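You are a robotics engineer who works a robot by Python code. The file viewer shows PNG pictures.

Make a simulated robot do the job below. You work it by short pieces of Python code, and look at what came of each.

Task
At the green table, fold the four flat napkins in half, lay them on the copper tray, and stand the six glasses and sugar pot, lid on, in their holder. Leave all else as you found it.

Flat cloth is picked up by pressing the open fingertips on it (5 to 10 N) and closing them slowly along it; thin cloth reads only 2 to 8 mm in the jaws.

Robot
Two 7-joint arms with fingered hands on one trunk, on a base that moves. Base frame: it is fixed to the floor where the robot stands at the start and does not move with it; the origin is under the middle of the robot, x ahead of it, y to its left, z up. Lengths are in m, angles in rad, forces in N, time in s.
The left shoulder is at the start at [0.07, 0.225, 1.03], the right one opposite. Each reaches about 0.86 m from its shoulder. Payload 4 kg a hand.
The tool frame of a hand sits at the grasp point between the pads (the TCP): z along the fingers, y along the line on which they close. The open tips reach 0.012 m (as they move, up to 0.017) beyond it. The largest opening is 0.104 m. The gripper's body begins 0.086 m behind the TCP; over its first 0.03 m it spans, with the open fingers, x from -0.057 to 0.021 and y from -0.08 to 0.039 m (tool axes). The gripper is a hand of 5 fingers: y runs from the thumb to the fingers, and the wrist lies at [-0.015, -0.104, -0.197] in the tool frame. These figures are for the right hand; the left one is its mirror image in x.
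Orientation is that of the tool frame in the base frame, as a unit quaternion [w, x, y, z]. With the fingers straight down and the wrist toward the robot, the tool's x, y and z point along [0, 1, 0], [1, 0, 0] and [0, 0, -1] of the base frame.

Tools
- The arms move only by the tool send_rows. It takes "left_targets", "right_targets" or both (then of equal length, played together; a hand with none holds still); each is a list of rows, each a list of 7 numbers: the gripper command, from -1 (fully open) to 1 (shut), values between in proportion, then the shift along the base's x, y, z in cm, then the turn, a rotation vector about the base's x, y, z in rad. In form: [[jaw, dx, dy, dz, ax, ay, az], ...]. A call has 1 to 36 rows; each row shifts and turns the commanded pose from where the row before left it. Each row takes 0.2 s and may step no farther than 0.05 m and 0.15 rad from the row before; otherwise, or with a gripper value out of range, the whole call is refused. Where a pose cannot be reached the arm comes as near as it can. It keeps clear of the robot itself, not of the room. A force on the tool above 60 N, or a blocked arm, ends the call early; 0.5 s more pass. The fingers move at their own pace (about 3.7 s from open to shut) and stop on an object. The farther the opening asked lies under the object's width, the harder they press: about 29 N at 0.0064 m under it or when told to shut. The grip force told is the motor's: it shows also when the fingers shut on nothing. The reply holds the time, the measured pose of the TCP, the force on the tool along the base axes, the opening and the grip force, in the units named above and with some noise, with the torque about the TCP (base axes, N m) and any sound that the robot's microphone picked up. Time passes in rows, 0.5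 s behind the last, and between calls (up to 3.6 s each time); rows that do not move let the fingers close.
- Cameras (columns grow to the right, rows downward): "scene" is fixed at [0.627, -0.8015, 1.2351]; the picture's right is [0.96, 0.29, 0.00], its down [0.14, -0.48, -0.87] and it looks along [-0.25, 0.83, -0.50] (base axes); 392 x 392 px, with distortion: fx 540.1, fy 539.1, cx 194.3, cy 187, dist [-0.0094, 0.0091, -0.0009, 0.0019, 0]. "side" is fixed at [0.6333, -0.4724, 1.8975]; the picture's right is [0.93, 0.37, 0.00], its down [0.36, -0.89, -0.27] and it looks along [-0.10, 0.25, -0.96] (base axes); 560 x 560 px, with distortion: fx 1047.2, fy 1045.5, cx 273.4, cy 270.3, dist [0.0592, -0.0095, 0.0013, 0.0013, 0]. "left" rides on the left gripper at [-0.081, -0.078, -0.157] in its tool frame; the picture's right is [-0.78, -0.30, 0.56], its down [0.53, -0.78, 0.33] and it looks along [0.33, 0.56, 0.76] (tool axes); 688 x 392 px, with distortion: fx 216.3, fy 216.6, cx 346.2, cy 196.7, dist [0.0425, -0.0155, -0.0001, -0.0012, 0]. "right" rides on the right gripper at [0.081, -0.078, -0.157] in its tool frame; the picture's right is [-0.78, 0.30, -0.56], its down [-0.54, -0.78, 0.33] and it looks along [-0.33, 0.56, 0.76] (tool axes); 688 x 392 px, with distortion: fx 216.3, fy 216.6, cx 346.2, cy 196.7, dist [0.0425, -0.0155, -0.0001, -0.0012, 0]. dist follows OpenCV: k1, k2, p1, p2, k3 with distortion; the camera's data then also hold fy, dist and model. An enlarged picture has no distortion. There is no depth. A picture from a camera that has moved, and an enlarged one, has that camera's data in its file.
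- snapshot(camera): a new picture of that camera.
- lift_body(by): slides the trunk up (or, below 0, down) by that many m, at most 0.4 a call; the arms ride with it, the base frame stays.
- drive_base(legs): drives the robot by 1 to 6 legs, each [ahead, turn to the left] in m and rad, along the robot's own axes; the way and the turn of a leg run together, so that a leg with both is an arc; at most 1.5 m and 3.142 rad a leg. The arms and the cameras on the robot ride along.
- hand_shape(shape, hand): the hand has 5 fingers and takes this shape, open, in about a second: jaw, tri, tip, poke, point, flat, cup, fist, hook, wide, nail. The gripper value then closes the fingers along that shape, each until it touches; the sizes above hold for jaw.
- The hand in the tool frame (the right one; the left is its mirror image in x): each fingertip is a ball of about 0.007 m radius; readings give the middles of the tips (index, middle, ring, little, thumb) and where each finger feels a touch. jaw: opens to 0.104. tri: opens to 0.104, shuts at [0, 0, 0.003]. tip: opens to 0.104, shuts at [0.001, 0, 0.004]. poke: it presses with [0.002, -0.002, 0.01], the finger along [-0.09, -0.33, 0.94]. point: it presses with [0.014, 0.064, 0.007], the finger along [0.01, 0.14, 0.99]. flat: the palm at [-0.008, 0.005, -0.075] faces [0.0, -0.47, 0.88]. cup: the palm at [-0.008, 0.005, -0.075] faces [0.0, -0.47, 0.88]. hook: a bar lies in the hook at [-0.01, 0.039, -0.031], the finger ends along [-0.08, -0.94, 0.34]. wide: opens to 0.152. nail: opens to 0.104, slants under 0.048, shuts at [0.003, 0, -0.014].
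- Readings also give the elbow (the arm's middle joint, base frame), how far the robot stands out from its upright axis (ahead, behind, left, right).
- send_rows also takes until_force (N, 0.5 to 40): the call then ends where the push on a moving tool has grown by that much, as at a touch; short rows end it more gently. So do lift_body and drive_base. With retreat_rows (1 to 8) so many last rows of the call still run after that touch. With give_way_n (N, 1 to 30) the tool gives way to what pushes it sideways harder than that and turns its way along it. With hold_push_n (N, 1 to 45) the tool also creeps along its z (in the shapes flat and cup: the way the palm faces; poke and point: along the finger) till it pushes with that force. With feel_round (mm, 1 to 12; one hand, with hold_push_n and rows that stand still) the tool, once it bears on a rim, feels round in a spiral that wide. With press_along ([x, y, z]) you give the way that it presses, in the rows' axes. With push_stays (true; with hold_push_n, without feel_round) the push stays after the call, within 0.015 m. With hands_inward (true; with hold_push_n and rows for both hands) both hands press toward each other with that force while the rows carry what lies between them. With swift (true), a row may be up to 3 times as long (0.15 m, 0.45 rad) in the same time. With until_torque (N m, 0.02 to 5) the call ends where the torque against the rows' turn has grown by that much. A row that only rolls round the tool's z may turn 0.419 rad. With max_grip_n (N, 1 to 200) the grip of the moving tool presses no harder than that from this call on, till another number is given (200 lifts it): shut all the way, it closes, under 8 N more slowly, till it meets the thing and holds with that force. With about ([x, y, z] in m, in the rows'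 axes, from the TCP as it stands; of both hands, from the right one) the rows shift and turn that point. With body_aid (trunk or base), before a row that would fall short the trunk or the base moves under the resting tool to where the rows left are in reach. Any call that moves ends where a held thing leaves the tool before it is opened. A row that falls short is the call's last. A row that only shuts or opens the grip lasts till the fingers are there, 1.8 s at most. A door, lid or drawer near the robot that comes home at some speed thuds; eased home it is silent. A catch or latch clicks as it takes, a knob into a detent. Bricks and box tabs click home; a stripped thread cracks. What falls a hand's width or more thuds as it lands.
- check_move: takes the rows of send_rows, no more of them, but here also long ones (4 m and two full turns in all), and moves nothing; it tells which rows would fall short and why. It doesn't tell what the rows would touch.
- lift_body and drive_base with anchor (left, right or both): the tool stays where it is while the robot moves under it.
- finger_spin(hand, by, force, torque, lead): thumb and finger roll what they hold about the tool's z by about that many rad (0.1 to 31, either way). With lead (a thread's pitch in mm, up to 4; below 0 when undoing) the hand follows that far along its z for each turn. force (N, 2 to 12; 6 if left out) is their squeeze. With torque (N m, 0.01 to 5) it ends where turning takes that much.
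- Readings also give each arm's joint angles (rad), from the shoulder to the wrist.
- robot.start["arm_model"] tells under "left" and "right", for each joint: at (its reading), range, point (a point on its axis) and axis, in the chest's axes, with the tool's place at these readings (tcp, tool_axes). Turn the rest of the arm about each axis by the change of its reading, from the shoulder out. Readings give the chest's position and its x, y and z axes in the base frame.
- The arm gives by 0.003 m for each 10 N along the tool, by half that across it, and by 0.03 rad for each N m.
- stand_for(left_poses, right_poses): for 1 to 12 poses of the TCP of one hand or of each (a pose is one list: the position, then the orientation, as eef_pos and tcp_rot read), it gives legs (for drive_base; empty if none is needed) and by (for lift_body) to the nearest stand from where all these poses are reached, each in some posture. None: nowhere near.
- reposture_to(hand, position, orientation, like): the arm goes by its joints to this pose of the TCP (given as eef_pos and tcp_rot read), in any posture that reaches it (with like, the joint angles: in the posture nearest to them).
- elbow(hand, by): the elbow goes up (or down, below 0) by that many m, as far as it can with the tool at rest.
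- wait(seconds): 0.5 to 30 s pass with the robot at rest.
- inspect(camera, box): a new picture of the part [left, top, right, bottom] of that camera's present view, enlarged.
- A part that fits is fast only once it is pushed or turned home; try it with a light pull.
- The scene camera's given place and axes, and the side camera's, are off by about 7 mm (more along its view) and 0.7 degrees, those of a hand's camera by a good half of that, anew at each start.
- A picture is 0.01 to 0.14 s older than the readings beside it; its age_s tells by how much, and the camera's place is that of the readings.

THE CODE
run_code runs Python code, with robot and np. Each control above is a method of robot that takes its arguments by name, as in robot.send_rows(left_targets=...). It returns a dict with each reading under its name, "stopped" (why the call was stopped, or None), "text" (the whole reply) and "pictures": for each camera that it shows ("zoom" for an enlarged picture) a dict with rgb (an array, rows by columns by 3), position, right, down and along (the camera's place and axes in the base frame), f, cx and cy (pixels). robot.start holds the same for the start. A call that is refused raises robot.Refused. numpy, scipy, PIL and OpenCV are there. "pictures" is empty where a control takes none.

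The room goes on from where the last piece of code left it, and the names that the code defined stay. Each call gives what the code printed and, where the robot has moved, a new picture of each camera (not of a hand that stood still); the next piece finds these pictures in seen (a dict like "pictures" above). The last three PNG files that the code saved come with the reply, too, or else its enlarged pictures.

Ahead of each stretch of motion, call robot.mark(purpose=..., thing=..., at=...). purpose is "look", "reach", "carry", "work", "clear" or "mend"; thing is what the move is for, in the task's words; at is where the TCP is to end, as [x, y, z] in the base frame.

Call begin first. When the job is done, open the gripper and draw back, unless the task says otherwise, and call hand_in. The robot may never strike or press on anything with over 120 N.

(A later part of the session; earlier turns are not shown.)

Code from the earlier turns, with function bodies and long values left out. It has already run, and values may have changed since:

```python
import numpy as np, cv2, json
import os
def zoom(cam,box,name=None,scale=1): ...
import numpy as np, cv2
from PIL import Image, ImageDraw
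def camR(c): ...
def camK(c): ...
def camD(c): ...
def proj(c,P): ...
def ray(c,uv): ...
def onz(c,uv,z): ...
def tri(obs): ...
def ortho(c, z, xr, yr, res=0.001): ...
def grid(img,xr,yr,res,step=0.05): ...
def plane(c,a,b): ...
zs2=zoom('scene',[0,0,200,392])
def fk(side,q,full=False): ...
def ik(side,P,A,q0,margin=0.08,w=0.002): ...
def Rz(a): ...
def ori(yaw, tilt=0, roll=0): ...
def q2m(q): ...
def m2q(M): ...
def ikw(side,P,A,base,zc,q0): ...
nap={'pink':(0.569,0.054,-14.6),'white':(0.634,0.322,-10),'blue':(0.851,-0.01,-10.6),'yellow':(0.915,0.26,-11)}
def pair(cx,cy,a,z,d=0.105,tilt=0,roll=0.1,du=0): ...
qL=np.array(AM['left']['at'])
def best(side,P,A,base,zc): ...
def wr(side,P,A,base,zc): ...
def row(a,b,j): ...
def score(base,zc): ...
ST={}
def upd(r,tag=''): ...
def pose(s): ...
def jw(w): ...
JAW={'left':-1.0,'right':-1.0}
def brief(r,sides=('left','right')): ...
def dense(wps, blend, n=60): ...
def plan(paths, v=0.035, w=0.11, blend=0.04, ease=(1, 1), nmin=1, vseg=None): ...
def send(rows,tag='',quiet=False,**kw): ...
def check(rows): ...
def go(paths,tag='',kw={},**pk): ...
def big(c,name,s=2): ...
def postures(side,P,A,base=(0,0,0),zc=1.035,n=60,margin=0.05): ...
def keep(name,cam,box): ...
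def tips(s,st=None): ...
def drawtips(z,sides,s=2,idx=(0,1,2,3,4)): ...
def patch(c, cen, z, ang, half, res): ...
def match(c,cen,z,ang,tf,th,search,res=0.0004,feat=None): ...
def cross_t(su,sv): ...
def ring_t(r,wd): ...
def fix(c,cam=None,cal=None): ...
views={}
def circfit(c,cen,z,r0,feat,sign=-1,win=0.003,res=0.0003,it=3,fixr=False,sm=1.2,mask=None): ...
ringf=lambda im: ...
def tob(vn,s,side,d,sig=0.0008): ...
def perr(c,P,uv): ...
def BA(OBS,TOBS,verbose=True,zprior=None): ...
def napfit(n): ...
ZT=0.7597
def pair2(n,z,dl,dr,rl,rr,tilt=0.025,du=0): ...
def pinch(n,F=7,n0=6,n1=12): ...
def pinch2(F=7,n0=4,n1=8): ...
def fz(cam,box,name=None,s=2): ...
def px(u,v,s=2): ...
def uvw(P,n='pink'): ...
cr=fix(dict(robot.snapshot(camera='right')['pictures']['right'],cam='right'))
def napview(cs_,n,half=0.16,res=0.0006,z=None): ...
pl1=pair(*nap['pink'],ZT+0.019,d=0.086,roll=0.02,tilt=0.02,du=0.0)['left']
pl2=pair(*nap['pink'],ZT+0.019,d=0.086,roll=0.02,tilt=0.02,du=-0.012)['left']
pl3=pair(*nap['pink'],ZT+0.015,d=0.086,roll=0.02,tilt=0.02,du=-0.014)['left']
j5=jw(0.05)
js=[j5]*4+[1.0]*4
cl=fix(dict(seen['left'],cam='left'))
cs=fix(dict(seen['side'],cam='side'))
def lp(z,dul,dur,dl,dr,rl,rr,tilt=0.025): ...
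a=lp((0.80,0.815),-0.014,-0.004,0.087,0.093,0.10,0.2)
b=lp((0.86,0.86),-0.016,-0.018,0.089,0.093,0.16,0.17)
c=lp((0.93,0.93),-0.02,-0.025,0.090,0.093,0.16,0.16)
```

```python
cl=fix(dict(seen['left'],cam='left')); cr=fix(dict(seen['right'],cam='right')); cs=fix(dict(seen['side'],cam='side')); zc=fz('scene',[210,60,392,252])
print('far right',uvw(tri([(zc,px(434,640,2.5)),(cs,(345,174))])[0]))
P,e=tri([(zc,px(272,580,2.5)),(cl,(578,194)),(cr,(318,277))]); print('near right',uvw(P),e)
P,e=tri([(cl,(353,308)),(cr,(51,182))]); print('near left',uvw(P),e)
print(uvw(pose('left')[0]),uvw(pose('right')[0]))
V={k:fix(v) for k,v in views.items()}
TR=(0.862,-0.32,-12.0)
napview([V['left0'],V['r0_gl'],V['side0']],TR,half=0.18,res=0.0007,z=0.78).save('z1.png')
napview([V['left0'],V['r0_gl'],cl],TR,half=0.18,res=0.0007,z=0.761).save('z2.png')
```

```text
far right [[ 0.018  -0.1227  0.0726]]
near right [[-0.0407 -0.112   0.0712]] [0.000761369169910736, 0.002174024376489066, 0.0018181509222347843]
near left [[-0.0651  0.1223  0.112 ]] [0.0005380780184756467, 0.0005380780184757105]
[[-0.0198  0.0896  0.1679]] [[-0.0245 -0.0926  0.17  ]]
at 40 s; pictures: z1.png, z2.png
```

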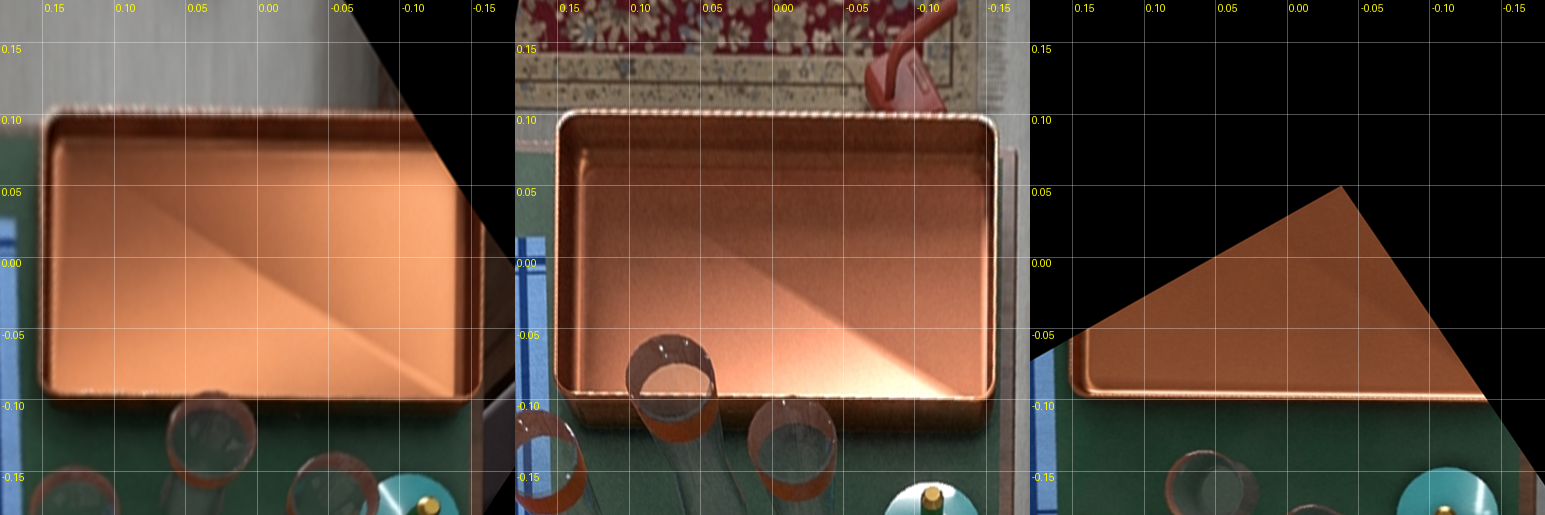

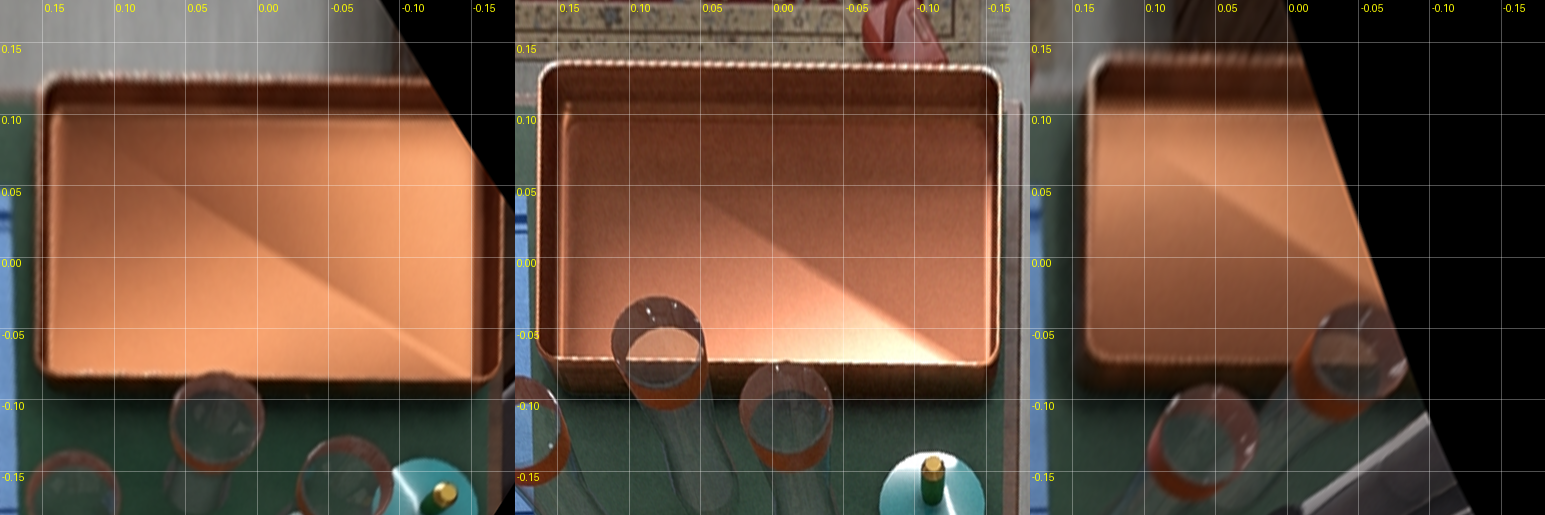

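```python
TR=(0.863,-0.322,-12.7)
import glob
def load(n,cam):
    j=json.load(open(f'pics/{n}.json')); d={k:(np.array(v) if isinstance(v,list) else v) for k,v in j.items()}; d['rgb']=np.array(Image.open(f'pics/{n}.png').convert('RGB')); d['cam']=cam; return d
print(sorted(os.listdir('pics'))[30:50])
zs2=fix(dict(zs2,cam='scene')); zr=fix(dict(z2r:=V['right0']),'right',np.zeros(6))
print('table corner',onz(zs2,[px(187,808,2.5)],0.758), onz(V['right0'],[(258,281)],0.758))
print('leg',tri([(zs2,px(232,872,2.5)),(V['right0'],(218,281))]))
for uv in [(245,975),(303,975),(350,975)]:
    rr=ray(zs2,[px(*uv,2.5)])[0]; print([np.round(zs2['position']+rr*(y-zs2['position'][1])/rr[1],3) for y in(-0.35,-0.33,-0.30)])
print('base rim',[np.linalg.norm(onz(V['side0'],[uv],0.2)[0][:2]) for uv in[(195,150),(60,303)]])
def tp(u,zl,zr,tilt,dl=0.09,dr=0.093,rl=0.16,rr=0.16,ul=0):
    return {'left':pair(*TR,zl,d=dl,roll=rl,tilt=tilt,du=u+ul)['left'],'right':pair(*TR,zr,d=dr,roll=rr,tilt=tilt,du=u)['right']}
L=[tp(0.10,0.95,0.96,0.45),tp(0.14,0.845,0.865,0.5),tp(0.05,0.835,0.85,0.45),tp(-0.03,0.785,0.785,0.35),tp(-0.06,0.9,0.9,0.3)]
for base in [(0.24,0.0,-0.3),(0.26,0.0,-0.2),(0.26,0.0,-0.3),(0.26,0,-0.4),(0.28,0.02,-0.3),(0.28,0.02,-0.4)]:
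    print(base,[' '.join('%.2f/%.0f'%(wr(s,*pp[s],base,1.035),1000*best(s,*pp[s],base,1.035)[1]) for s in pp) for pp in L])
```

```text
['009_zoom.json', '009_zoom.png', '010_zoom.json', '010_zoom.png', '011_zoom.json', '011_zoom.png', '012_zoom.json', '012_zoom.png', '013_zoom.json', '013_zoom.png', '014_zoom.json', '014_zoom.png', '015_zoom.json', '015_zoom.png', '016_zoom.json', '016_zoom.png', '017_zoom.json', '017_zoom.png', '018_zoom.json', '018_zoom.png']
table corner [[ 0.3195 -0.374   0.758 ]] [[ 0.3213 -0.3803  0.758 ]]
leg (array([ 0.3092, -0.3322,  0.6663]), [0.002920171368802511, 0.0029201713688025463])
[array([ 0.323, -0.35 ,  0.607]), array([ 0.31 , -0.33 ,  0.579]), array([ 0.29 , -0.3  ,  0.537])]
[array([ 0.36, -0.35,  0.62]), array([ 0.348, -0.33 ,  0.593]), array([ 0.331, -0.3  ,  0.552])]
[array([ 0.389, -0.35 ,  0.63 ]), array([ 0.379, -0.33 ,  0.603]), array([ 0.364, -0.3  ,  0.563])]
base rim [np.float64(0.2750981213958649), np.float64(0.2778955262928848)]
(0.24, 0.0, -0.3) ['0.58/0 0.56/0', '0.61/0 0.59/0', '0.54/0 0.51/0', '0.49/0 0.45/0', '0.46/0 0.42/0']
(0.26, 0.0, -0.2) ['0.59/0 0.52/0', '0.62/0 0.55/0', '0.54/0 0.47/0', '0.49/0 0.41/0', '0.47/0 0.38/0']
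(0.26, 0.0, -0.3) ['0.56/0 0.54/0', '0.59/0 0.57/0', '0.52/0 0.49/0', '0.47/0 0.43/0', '0.44/0 0.40/0']
(0.26, 0, -0.4) ['0.54/0 0.56/0', '0.57/0 0.59/0', '0.50/0 0.51/0', '0.45/0 0.46/0', '0.42/0 0.42/0']
(0.28, 0.02, -0.3) ['0.56/0 0.53/0', '0.59/0 0.56/0', '0.52/0 0.48/0', '0.47/0 0.43/0', '0.45/0 0.39/0']
(0.28, 0.02, -0.4) ['0.54/0 0.55/0', '0.57/0 0.58/0', '0.50/0 0.50/0', '0.45/0 0.45/0', '0.42/0 0.41/0']
at 40 s; pictures: none, as the robot has not moved
```

```python
robot.mark(purpose='carry',thing='pink napkin',at=[float(x) for x in tp(-0.03,0.785,0.785,0.35)['right'][0]])
r=upd(robot.lift_body(by=0.045),'lift'); brief(r)
r=upd(robot.drive_base(legs=[[0.2,0.0],[0.046,-0.28]]),'drive'); brief(r); print(r['chest position'],r['chest axes'],r['left_elbow'],r['right_elbow'])
```

```text
t 40.7 stopped: None
  left [0.5732, 0.1386, 0.9722] [0.058, 0.789, 0.61, -0.056] F [0.8, 1.3, 0.0] w 0.0 g 29.3
  right [0.5229, -0.0368, 0.974] [-0.04, 0.789, 0.609, 0.074] F [0.3, -0.5, 0.6] w 0.001 g 29.2
  > robot x, y, heading: [0.0008, -0.0002, 0.002]
t 46.6 stopped: stopped in leg 1: the robot was blocked (the scanner: something stands in the base's way); the commanded pose is now the measured one
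  left [0.7101, 0.1386, 0.9721] [0.059, 0.789, 0.609, -0.056] F [1.0, 0.3, -0.4] w 0.0 g 29.0
  right [0.6594, -0.0368, 0.9746] [-0.041, 0.789, 0.609, 0.072] F [-0.9, -0.4, -0.3] w 0.001 g 28.8
  > robot x, y, heading: [0.1368, 0.0015, 0.001]
  > stops so far: 1
  > stopped in leg 1: the robot was blocked (the scanner: something stands in the base's way); the commanded pose is now the measured one
[0.1368, 0.0001, 1.0806] [[1.0, 0.0, -0.0002], [0.0, 1.0, -0.0001], [0.0002, 0.0001, 1.0]] [0.452, 0.4411, 1.029] [0.509, -0.357, 1.1]
at 47 s; pictures: scene, right, left, side
```

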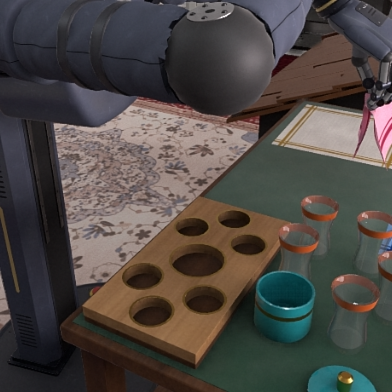

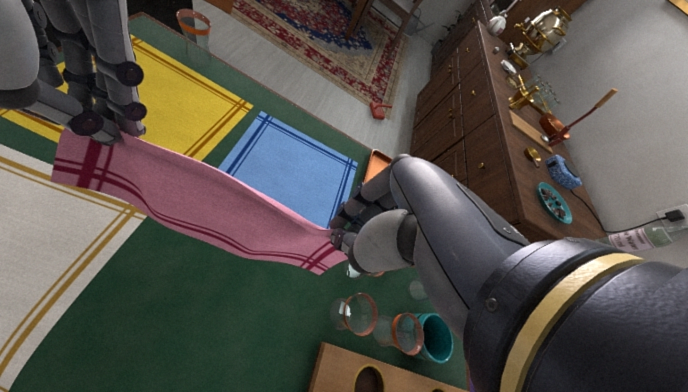

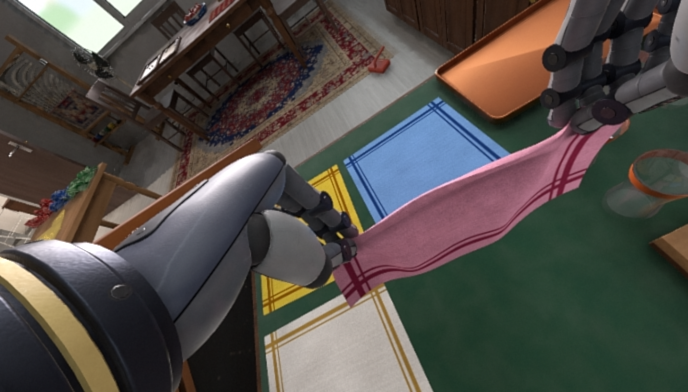

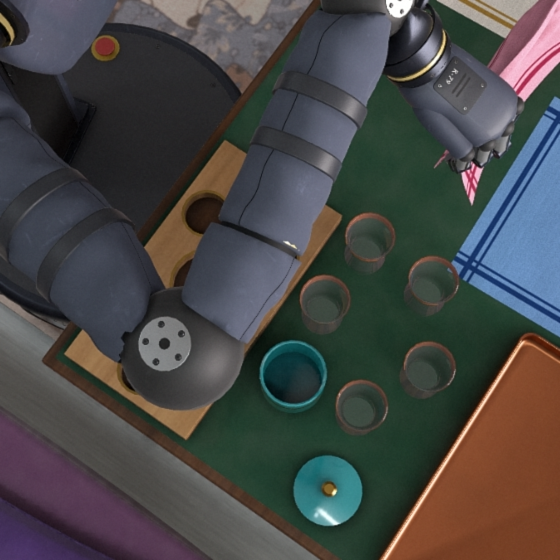

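```python
def pl(p): return [float(x) for x in p[0]]+m2q(p[1])
def sf(L):
    kw={}
    for s in('left','right'):
        if s in L[0]: kw[s+'_poses']=[pl(p[s]) for p in L]
    r=robot.stand_for(**kw); return r['text']
print(sf(L))
print(sf([tp(0.06,0.85,0.865,0.6),tp(-0.04,0.785,0.785,0.35)]))
print(sf([pair(*nap['yellow'],0.771,d=0.095,roll=0.08)]))
print(sf([pair(*nap['blue'],0.771,d=0.095,roll=0.08)]))
print(sf([{'left':(np.array([1.08,0.21,0.82]),ori(-0.2,0.3))}]))
zoom('scene',[0,240,200,392],'z1.png',2.5); zoom('side',[0,0,260,330],'z2.png',2); zoom('left',[500,300,688,392],'z3.png',1.5);
```

```text
legs: None
by: None
legs: None
by: None
legs: None
by: None
legs: []
by: -0.1
legs: [[0.0, -1.571], [-0.15, 0.0], [0.0, 0.524]]
by: -0.1
at 47 s; pictures: scene, side, z1.png, z2.png, z3.png
```

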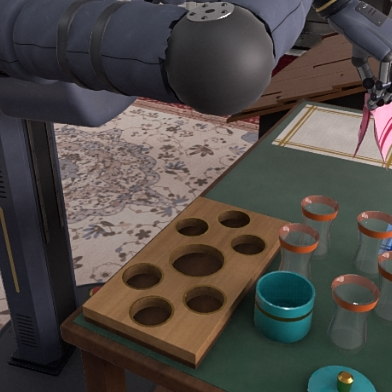

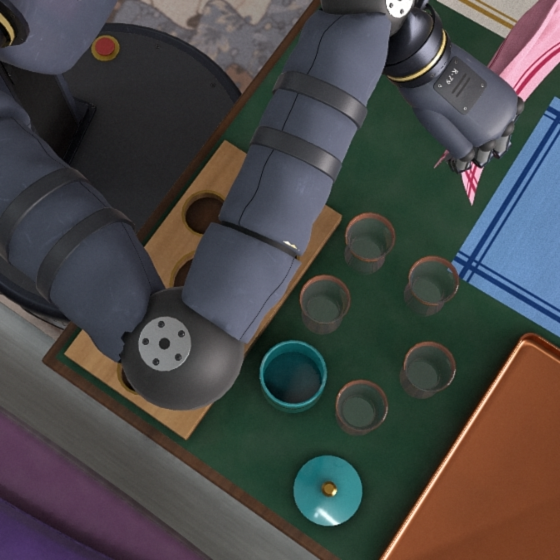

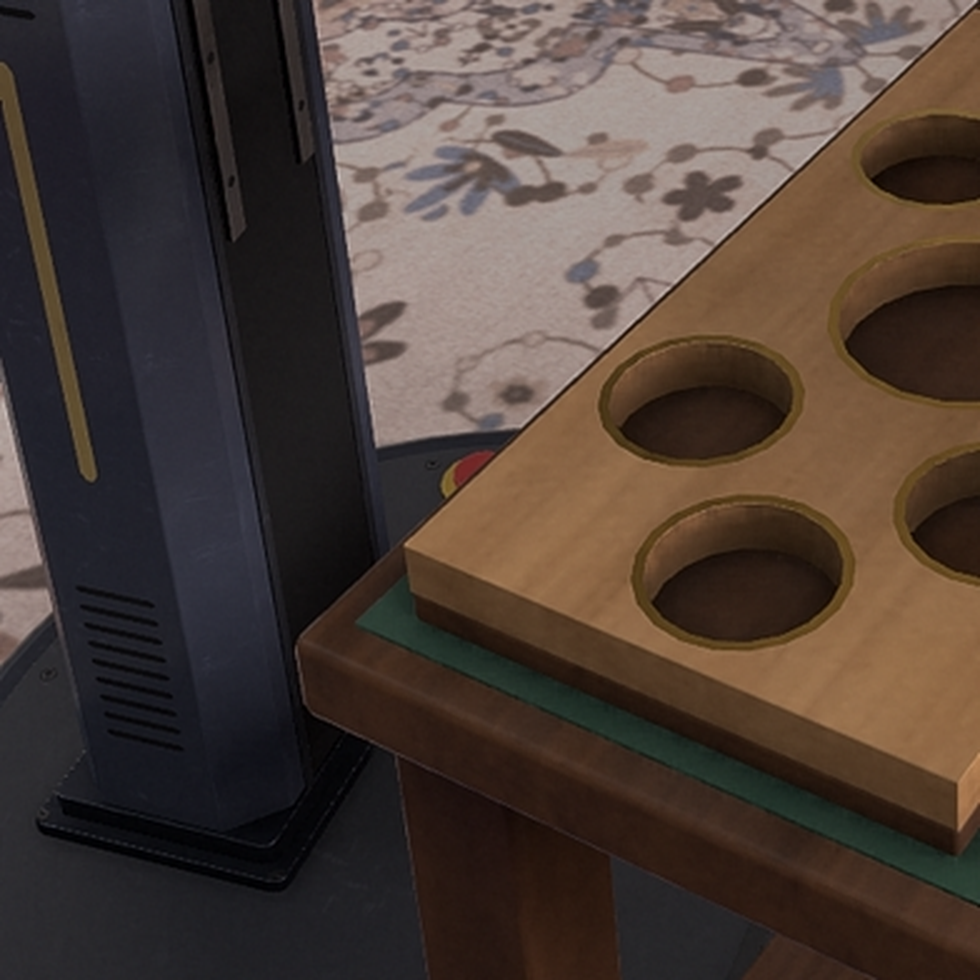

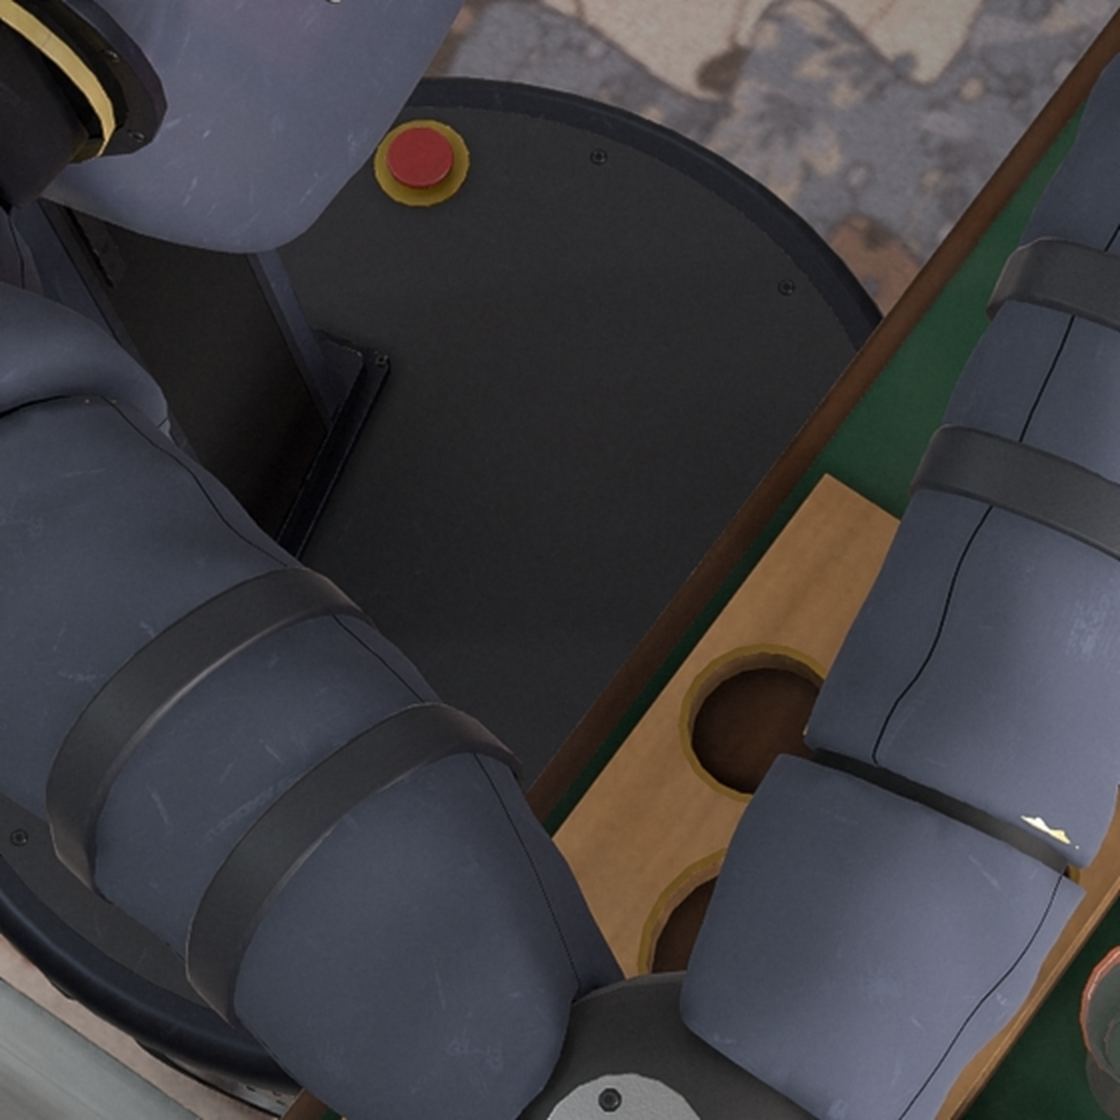

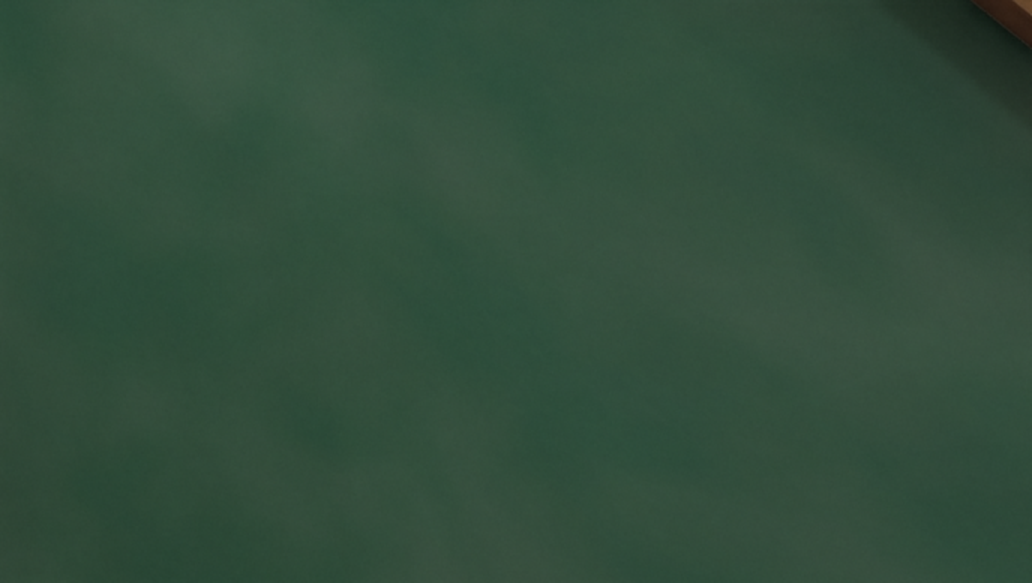

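```python
qs={s:np.array(ST[s+'_joint angles']) for s in('left','right')}
def bestq(side,P,A,base,zc,margin=0.05):
    b=None
    for s0 in [qs[side],qL,np.array([1.2,0.3,-0.5,0.8,0.5,-0.5,0.5])]:
        R=Rz(base[2]); q,e=ik(side,R.T@(np.array(P)-[base[0],base[1],zc]),R.T@A,s0,margin=margin)
        if b is None or e<b[1]-1e-4: b=(q,e)
    return b
BX=(0.1368,0.0)
L=[tp(0.08,0.85,0.87,0.9),tp(0.055,0.85,0.87,0.9),tp(0.055,0.85,0.87,0.7),tp(0.0,0.82,0.83,0.6),tp(-0.045,0.785,0.785,0.4),tp(-0.045,0.785,0.785,0.3)]
for th in(-0.3,-0.37,-0.44,-0.5):
  for zc in(0.97,1.03,1.08):
    base=BX+(th,); print(th,zc,[' '.join('%.2f/%.0f'%(wr(s,*pp[s],base,zc),1000*bestq(s,*pp[s],base,zc)[1]) for s in pp) for pp in L])
print()
for n,ths in(('blue',(-0.1,0,0.1)),('white',(0.1,0.25,0.4)),('yellow',(0.1,0.2,0.3,0.4))):
  for th in ths:
    base=BX+(th,); out=[]
    for zc in(0.97,1.03):
      for z in(0.771,0.95):
        pp=pair(*nap[n],z,d=0.092,roll=0.08); out.append(' '.join('%.2f/%.0f'%(wr(s,*pp[s],base,zc),1000*bestq(s,*pp[s],base,zc)[1]) for s in pp))
    print(n,th,out)
```

```text
-0.3 0.97 ['0.61/0 0.60/0', '0.59/0 0.57/0', '0.59/0 0.58/0', '0.55/0 0.54/0', '0.53/0 0.52/0', '0.55/0 0.53/0']
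-0.3 1.03 ['0.62/0 0.61/0', '0.60/0 0.58/0', '0.60/0 0.59/0', '0.56/0 0.54/0', '0.54/0 0.53/0', '0.55/0 0.54/0']
-0.3 1.08 ['0.63/0 0.62/0', '0.61/0 0.59/0', '0.61/0 0.60/0', '0.57/0 0.56/0', '0.55/0 0.54/0', '0.56/0 0.55/0']
-0.37 0.97 ['0.59/0 0.61/0', '0.57/0 0.59/0', '0.58/0 0.60/0', '0.54/0 0.55/0', '0.52/0 0.53/0', '0.53/0 0.55/0']
-0.37 1.03 ['0.60/0 0.62/0', '0.58/0 0.60/0', '0.58/0 0.60/0', '0.54/0 0.56/0', '0.53/0 0.54/0', '0.54/0 0.55/0']
-0.37 1.08 ['0.62/0 0.63/0', '0.60/0 0.61/0', '0.59/0 0.61/0', '0.56/0 0.57/0', '0.54/0 0.55/0', '0.55/0 0.56/0']
-0.44 0.97 ['0.58/0 0.63/0', '0.55/0 0.61/0', '0.56/0 0.61/0', '0.52/0 0.57/0', '0.50/0 0.55/0', '0.51/0 0.56/0']
-0.44 1.03 ['0.59/0 0.64/0', '0.57/0 0.61/0', '0.57/0 0.62/0', '0.53/0 0.58/0', '0.51/0 0.56/0', '0.52/0 0.57/0']
-0.44 1.08 ['0.60/0 0.65/7', '0.58/0 0.63/0', '0.58/0 0.63/0', '0.54/0 0.59/0', '0.52/0 0.57/0', '0.53/0 0.58/0']
-0.5 0.97 ['0.56/0 0.64/2', '0.54/0 0.62/0', '0.55/0 0.63/0', '0.51/0 0.58/0', '0.49/0 0.56/0', '0.50/0 0.58/0']
-0.5 1.03 ['0.57/0 0.65/10', '0.55/0 0.63/0', '0.55/0 0.63/0', '0.51/0 0.59/0', '0.50/0 0.57/0', '0.51/0 0.58/0']
-0.5 1.08 ['0.59/0 0.66/21', '0.57/0 0.64/0', '0.57/0 0.64/1', '0.53/0 0.60/0', '0.51/0 0.58/0', '0.52/0 0.59/0']

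blue -0.1 ['0.54/0 0.55/0', '0.57/0 0.58/0', '0.55/0 0.55/0', '0.56/0 0.56/0']
blue 0 ['0.57/0 0.52/0', '0.59/0 0.55/0', '0.57/0 0.53/0', '0.58/0 0.54/0']
blue 0.1 ['0.59/0 0.50/0', '0.62/0 0.53/0', '0.59/0 0.50/0', '0.60/0 0.51/0']
white 0.1 ['0.43/0 0.52/0', '0.47/0 0.55/0', '0.44/0 0.52/0', '0.45/0 0.53/0']
white 0.25 ['0.46/0 0.49/0', '0.50/0 0.52/0', '0.47/0 0.49/0', '0.48/0 0.50/0']
white 0.4 ['0.49/0 0.46/0', '0.53/0 0.49/0', '0.50/0 0.46/0', '0.51/0 0.47/0']
yellow 0.1 ['0.67/22 0.66/18', '0.69/41 0.68/36', '0.67/24 0.66/21', '0.68/30 0.67/26']
yellow 0.2 ['0.69/40 0.64/0', '0.71/58 0.66/17', '0.69/42 0.64/0', '0.70/48 0.65/6']
yellow 0.3 ['0.71/59 0.61/0', '0.73/75 0.64/0', '0.71/61 0.62/0', '0.72/66 0.63/0']
yellow 0.4 ['0.74/78 0.59/0', '0.76/94 0.62/0', '0.74/81 0.59/0', '0.75/85 0.60/0']
at 47 s; pictures: none, as the robot has not moved
```

```python
robot.mark(purpose='carry',thing='pink napkin',at=[float(x) for x in tp(-0.04,0.785,0.785,0.35)['right'][0]])
r=upd(robot.drive_base(legs=[[0.0,-0.33]]),'drive'); brief(r)
assert r['stopped'] is None
a=tp(-0.03,0.955,0.97,0.55); b=tp(0.05,0.885,0.90,0.9)
r=go({s:[a[s]+(1,),b[s]+(1,)] for s in a},'hover',v=0.03,w=0.09,blend=0.06)
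print(r['left_elbow'],r['right_elbow'],r['left_joint angles'],r['right_joint angles'])
big(seen['left'],'z1.png') if False else None
```

```text
t 48.4 stopped: None
  left [0.7239, -0.0569, 0.9721] [0.049, 0.879, 0.47, -0.065] F [-0.1, 0.1, 0.2] w 0.0 g 28.8
  right [0.6188, -0.2055, 0.9743] [-0.029, 0.879, 0.469, 0.078] F [-1.7, -0.4, -0.1] w 0.001 g 29.0
  > robot x, y, heading: [0.1324, -0.0011, -0.335]
  > stops so far: 1
t 52.3 stopped: None
  left [0.9312, -0.2448, 0.8845] [0.383, 0.724, 0.533, 0.215] F [3.4, 1.1, 0.0] w 0.0 g 28.5
  right [0.8916, -0.423, 0.8992] [0.292, 0.679, 0.589, 0.327] F [0.7, 0.1, 3.2] w 0.001 g 28.8
  > left joints allow a turn about the tool's z of: [1.745, -1.047]
  > right joints allow a turn about the tool's z of: [1.92, -0.873]
  > robot x, y, heading: [0.1324, -0.0011, -0.335]
  > stops so far: 1
  err left [-0.4  0.4 -0.5] [ 0.002  0.    -0.001]
  err right [ 0.3  0.7 -0.8] [0.001 0.003 0.003]
[0.571, 0.113, 0.947] [0.36, -0.423, 0.932] [1.15, 0.127, -1.267, 0.927, -0.52, -0.733, 1.744] [1.054, 0.361, -0.908, 0.929, -0.251, -0.162, 1.265]
at 53 s; pictures: scene, right, left, side
```

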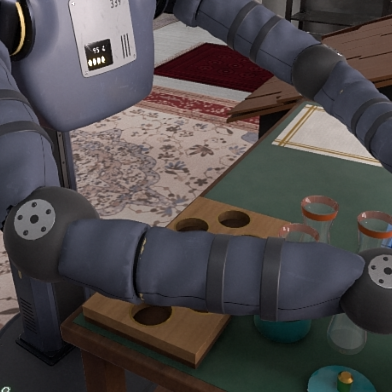

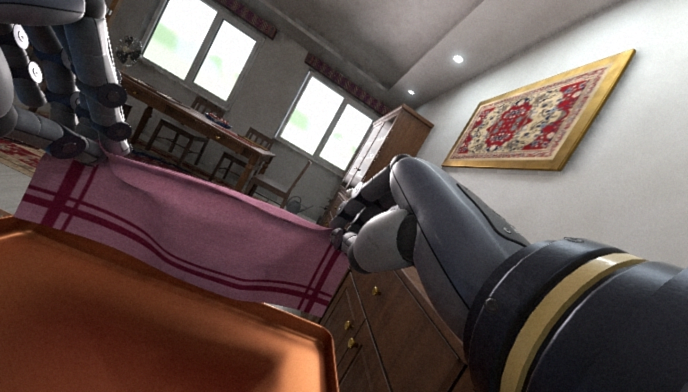

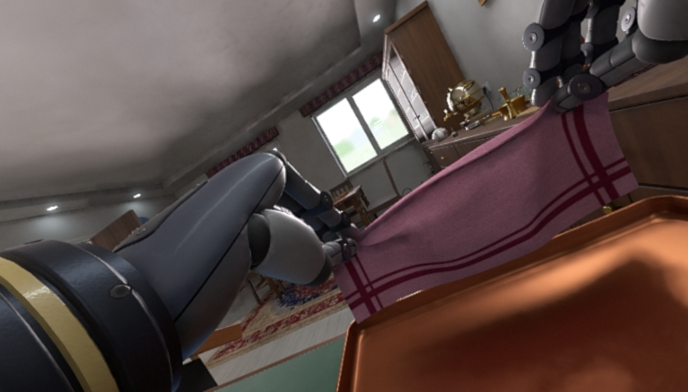

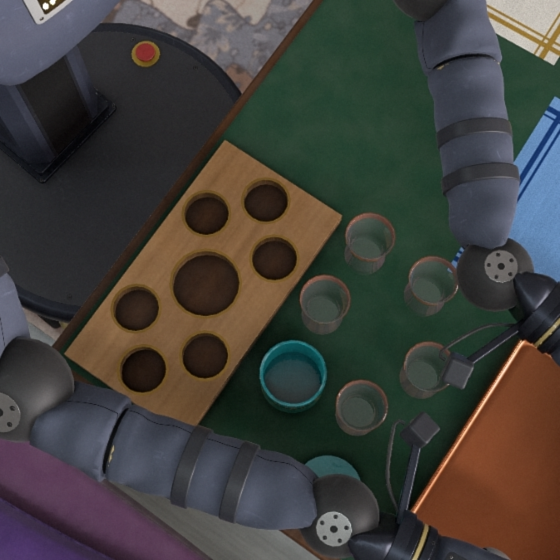

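```python
cl=fix(dict(seen['left'],cam='left')); cr=fix(dict(seen['right'],cam='right'))
for nme,a_,b_ in(('L',(357,322),(14,215)),('R',(638,187),(321,319)),('xL',(363,293),(50,204)),('xR',(607,180),(314,293))):
    P,e=tri([(cl,a_),(cr,b_)]); print(nme,uvw(P,TR),e)
print(uvw(pose('left')[0],TR),uvw(pose('right')[0],TR))
# glass rims
gl0={'g1':(0.607,-0.135),'g2':(0.684,-0.158),'g3':(0.587,-0.22),'g4':(0.716,-0.245),'g5':(0.66,-0.31)}
for zz in(0.84,):
    tiles=[]
    for g,p in gl0.items():
        tiles.append(np.vstack([patch(V[vn],p,zz,0,0.045,0.0004)[0] for vn in (('side_glA' if g in('g1','g2','g3') else 'side_glB'),'scene_gl','r0_gl','left0')]))
    Image.fromarray(np.hstack(tiles)).save('z1.png')
```

```text
L [[0.053  0.1226 0.0456]] [0.00021157520653560934, 0.00021157520653568082]
R [[ 0.0718 -0.1263  0.0479]] [0.0007923144786641713, 0.0007923144786640548]
xL [[0.0481 0.1012 0.0693]] [0.0018337300528086758, 0.0018337300528084828]
xR [[ 0.0674 -0.1052  0.0691]] [0.0024553511059822518, 0.0024553511059820184]
[[0.0496 0.0903 0.1248]] [[ 0.0501 -0.0922  0.1395]]
at 53 s; pictures: z1.png
```

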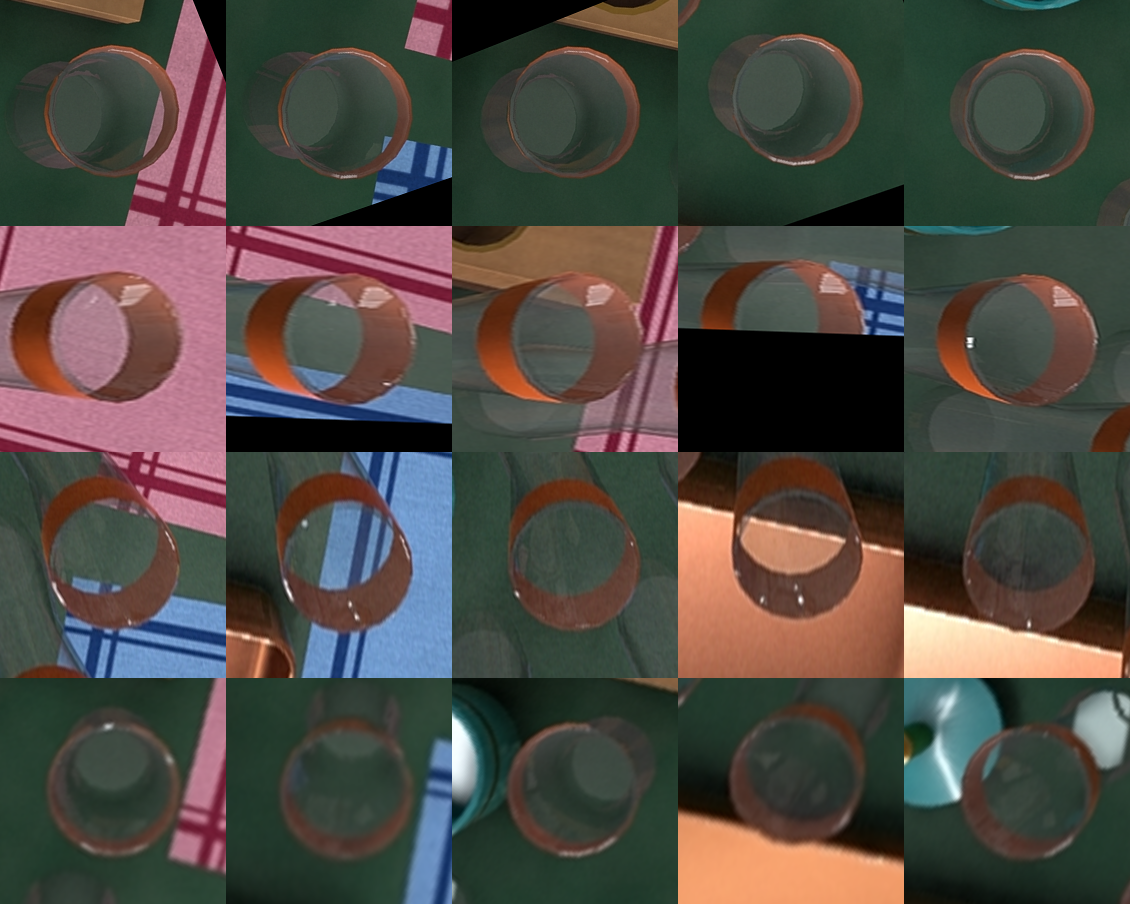

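```python
W=[tp(0.056,0.852,0.864,0.8),tp(0.032,0.838,0.848,0.72),tp(0.003,0.819,0.823,0.58)]
r=go({s:[w_[s]+(1,) for w_ in W] for s in('left','right')},'lay1',v=0.011,w=0.05,blend=0.015)
print(r['left_elbow'],r['right_elbow'])
zoom('right',[0,90,380,340],'z1.png',2); zoom('left',[310,60,688,330],'z2.png',2);
```

```text
t 57.0 stopped: None
  left [0.8854, -0.235, 0.819] [0.269, 0.761, 0.579, 0.118] F [1.2, 0.0, -0.4] w 0.0 g 29.2
  right [0.8452, -0.4139, 0.824] [0.177, 0.733, 0.613, 0.237] F [-0.2, 0.1, 2.7] w 0.0007 g 29.6
  > left joints allow a turn about the tool's z of: [1.745, -1.047]
  > right joints allow a turn about the tool's z of: [1.745, -1.047]
  > robot x, y, heading: [0.1324, -0.0011, -0.335]
  > stops so far: 1
  err left [-0.3 -0.1  0. ] [ 0.002  0.002 -0.   ]
  err right [-0.3 -0.5  1. ] [-0.003 -0.001 -0.005]
[0.571, 0.13, 0.939] [0.346, -0.467, 0.98]
at 57 s; pictures: scene, right, left, side, z1.png, z2.png
```

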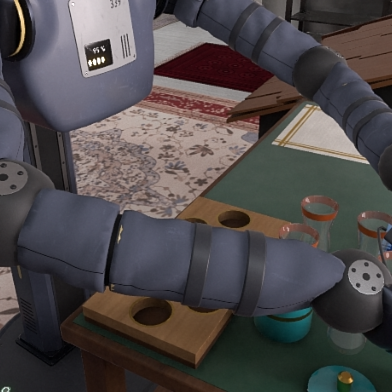

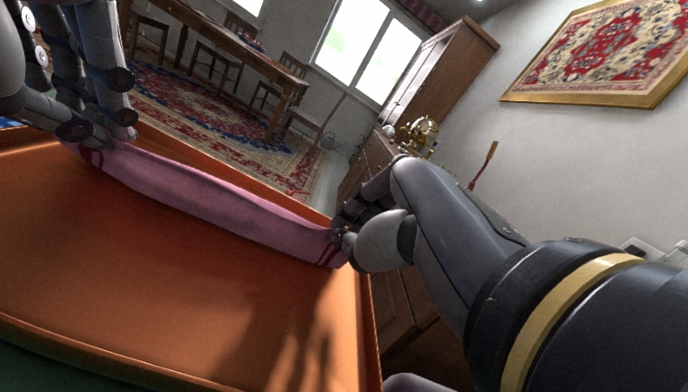

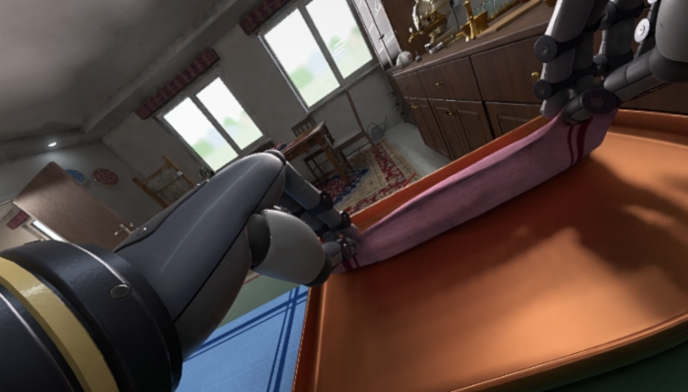

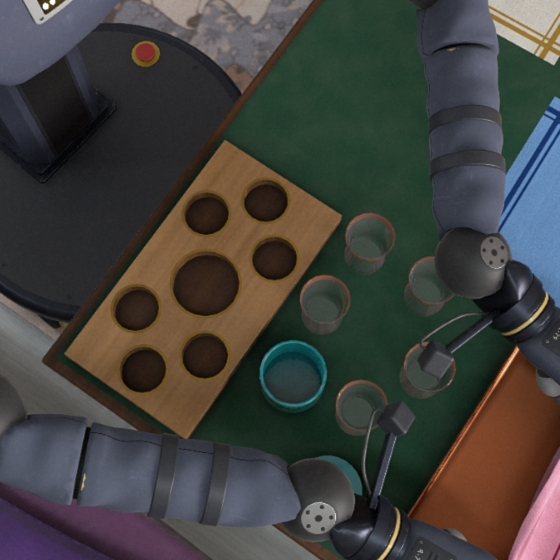

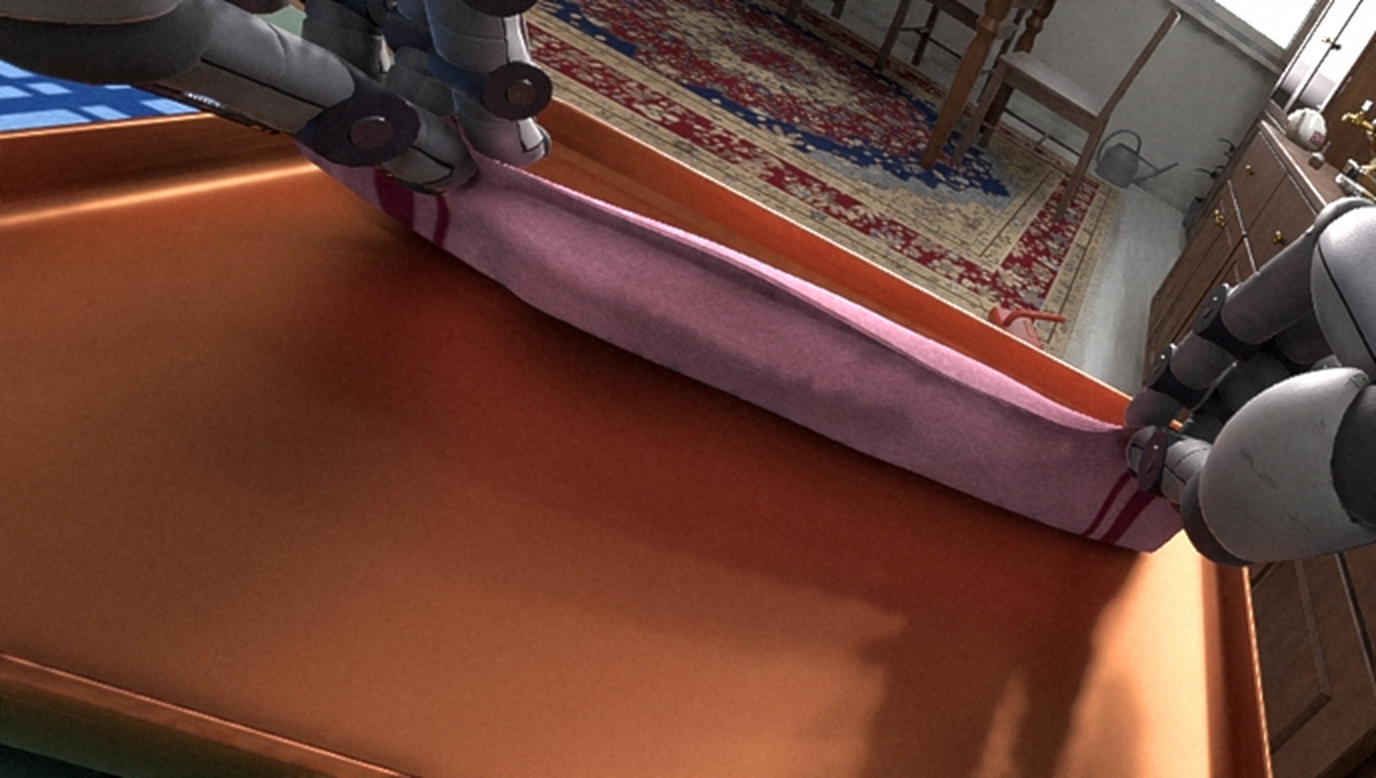

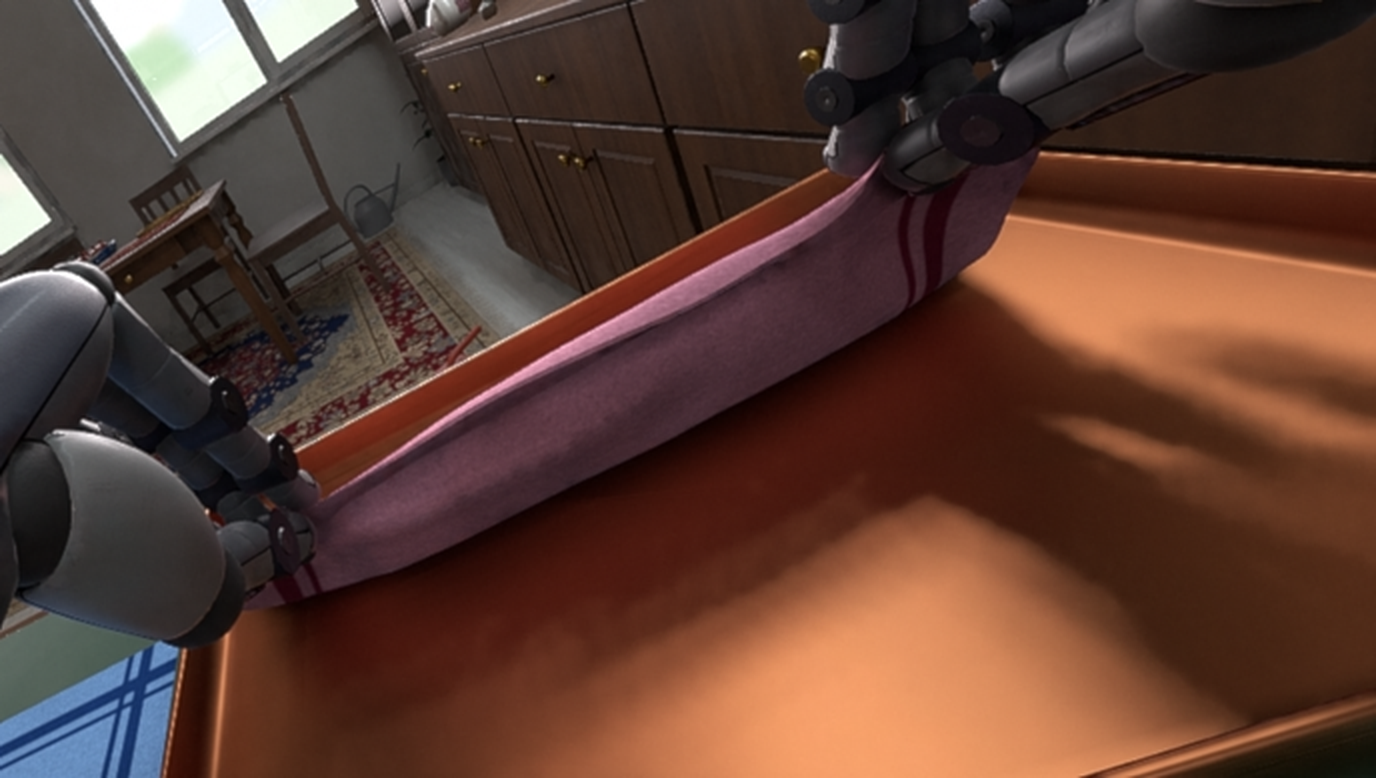

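```python
W=[tp(-0.024,0.797,0.797,0.47),tp(-0.04,0.782,0.782,0.4)]
r=go({s:[w_[s]+(1,) for w_ in W] for s in('left','right')},'lay2',v=0.011,w=0.05,blend=0.015)
cl=fix(dict(robot.snapshot(camera='left')['pictures']['left'],cam='left')); cr=fix(dict(robot.snapshot(camera='right')['pictures']['right'],cam='right'))
napview([cl,cr],TR,half=0.18,res=0.0006,z=0.765).save('z1.png')
```

```text
t 59.2 stopped: None
  left [0.8441, -0.2258, 0.7825] [0.205, 0.772, 0.598, 0.065] F [1.5, 0.5, -0.1] w 0.0 g 28.6
  right [0.8036, -0.4043, 0.7816] [0.106, 0.753, 0.622, 0.187] F [0.3, 0.1, 1.9] w 0.0007 g 29.3
  > left joints allow a turn about the tool's z of: [0.873, -1.222]
  > right joints allow a turn about the tool's z of: [1.92, -1.222]
  > robot x, y, heading: [0.1324, -0.0011, -0.335]
  > stops so far: 1
  err left [ 0.3 -0.4  0.5] [ 0.    -0.006  0.002]
  err right [ 0.1 -0.4 -0.4] [ 0.002 -0.004 -0.   ]
at 59 s; pictures: scene, right, left, side, z1.png
```

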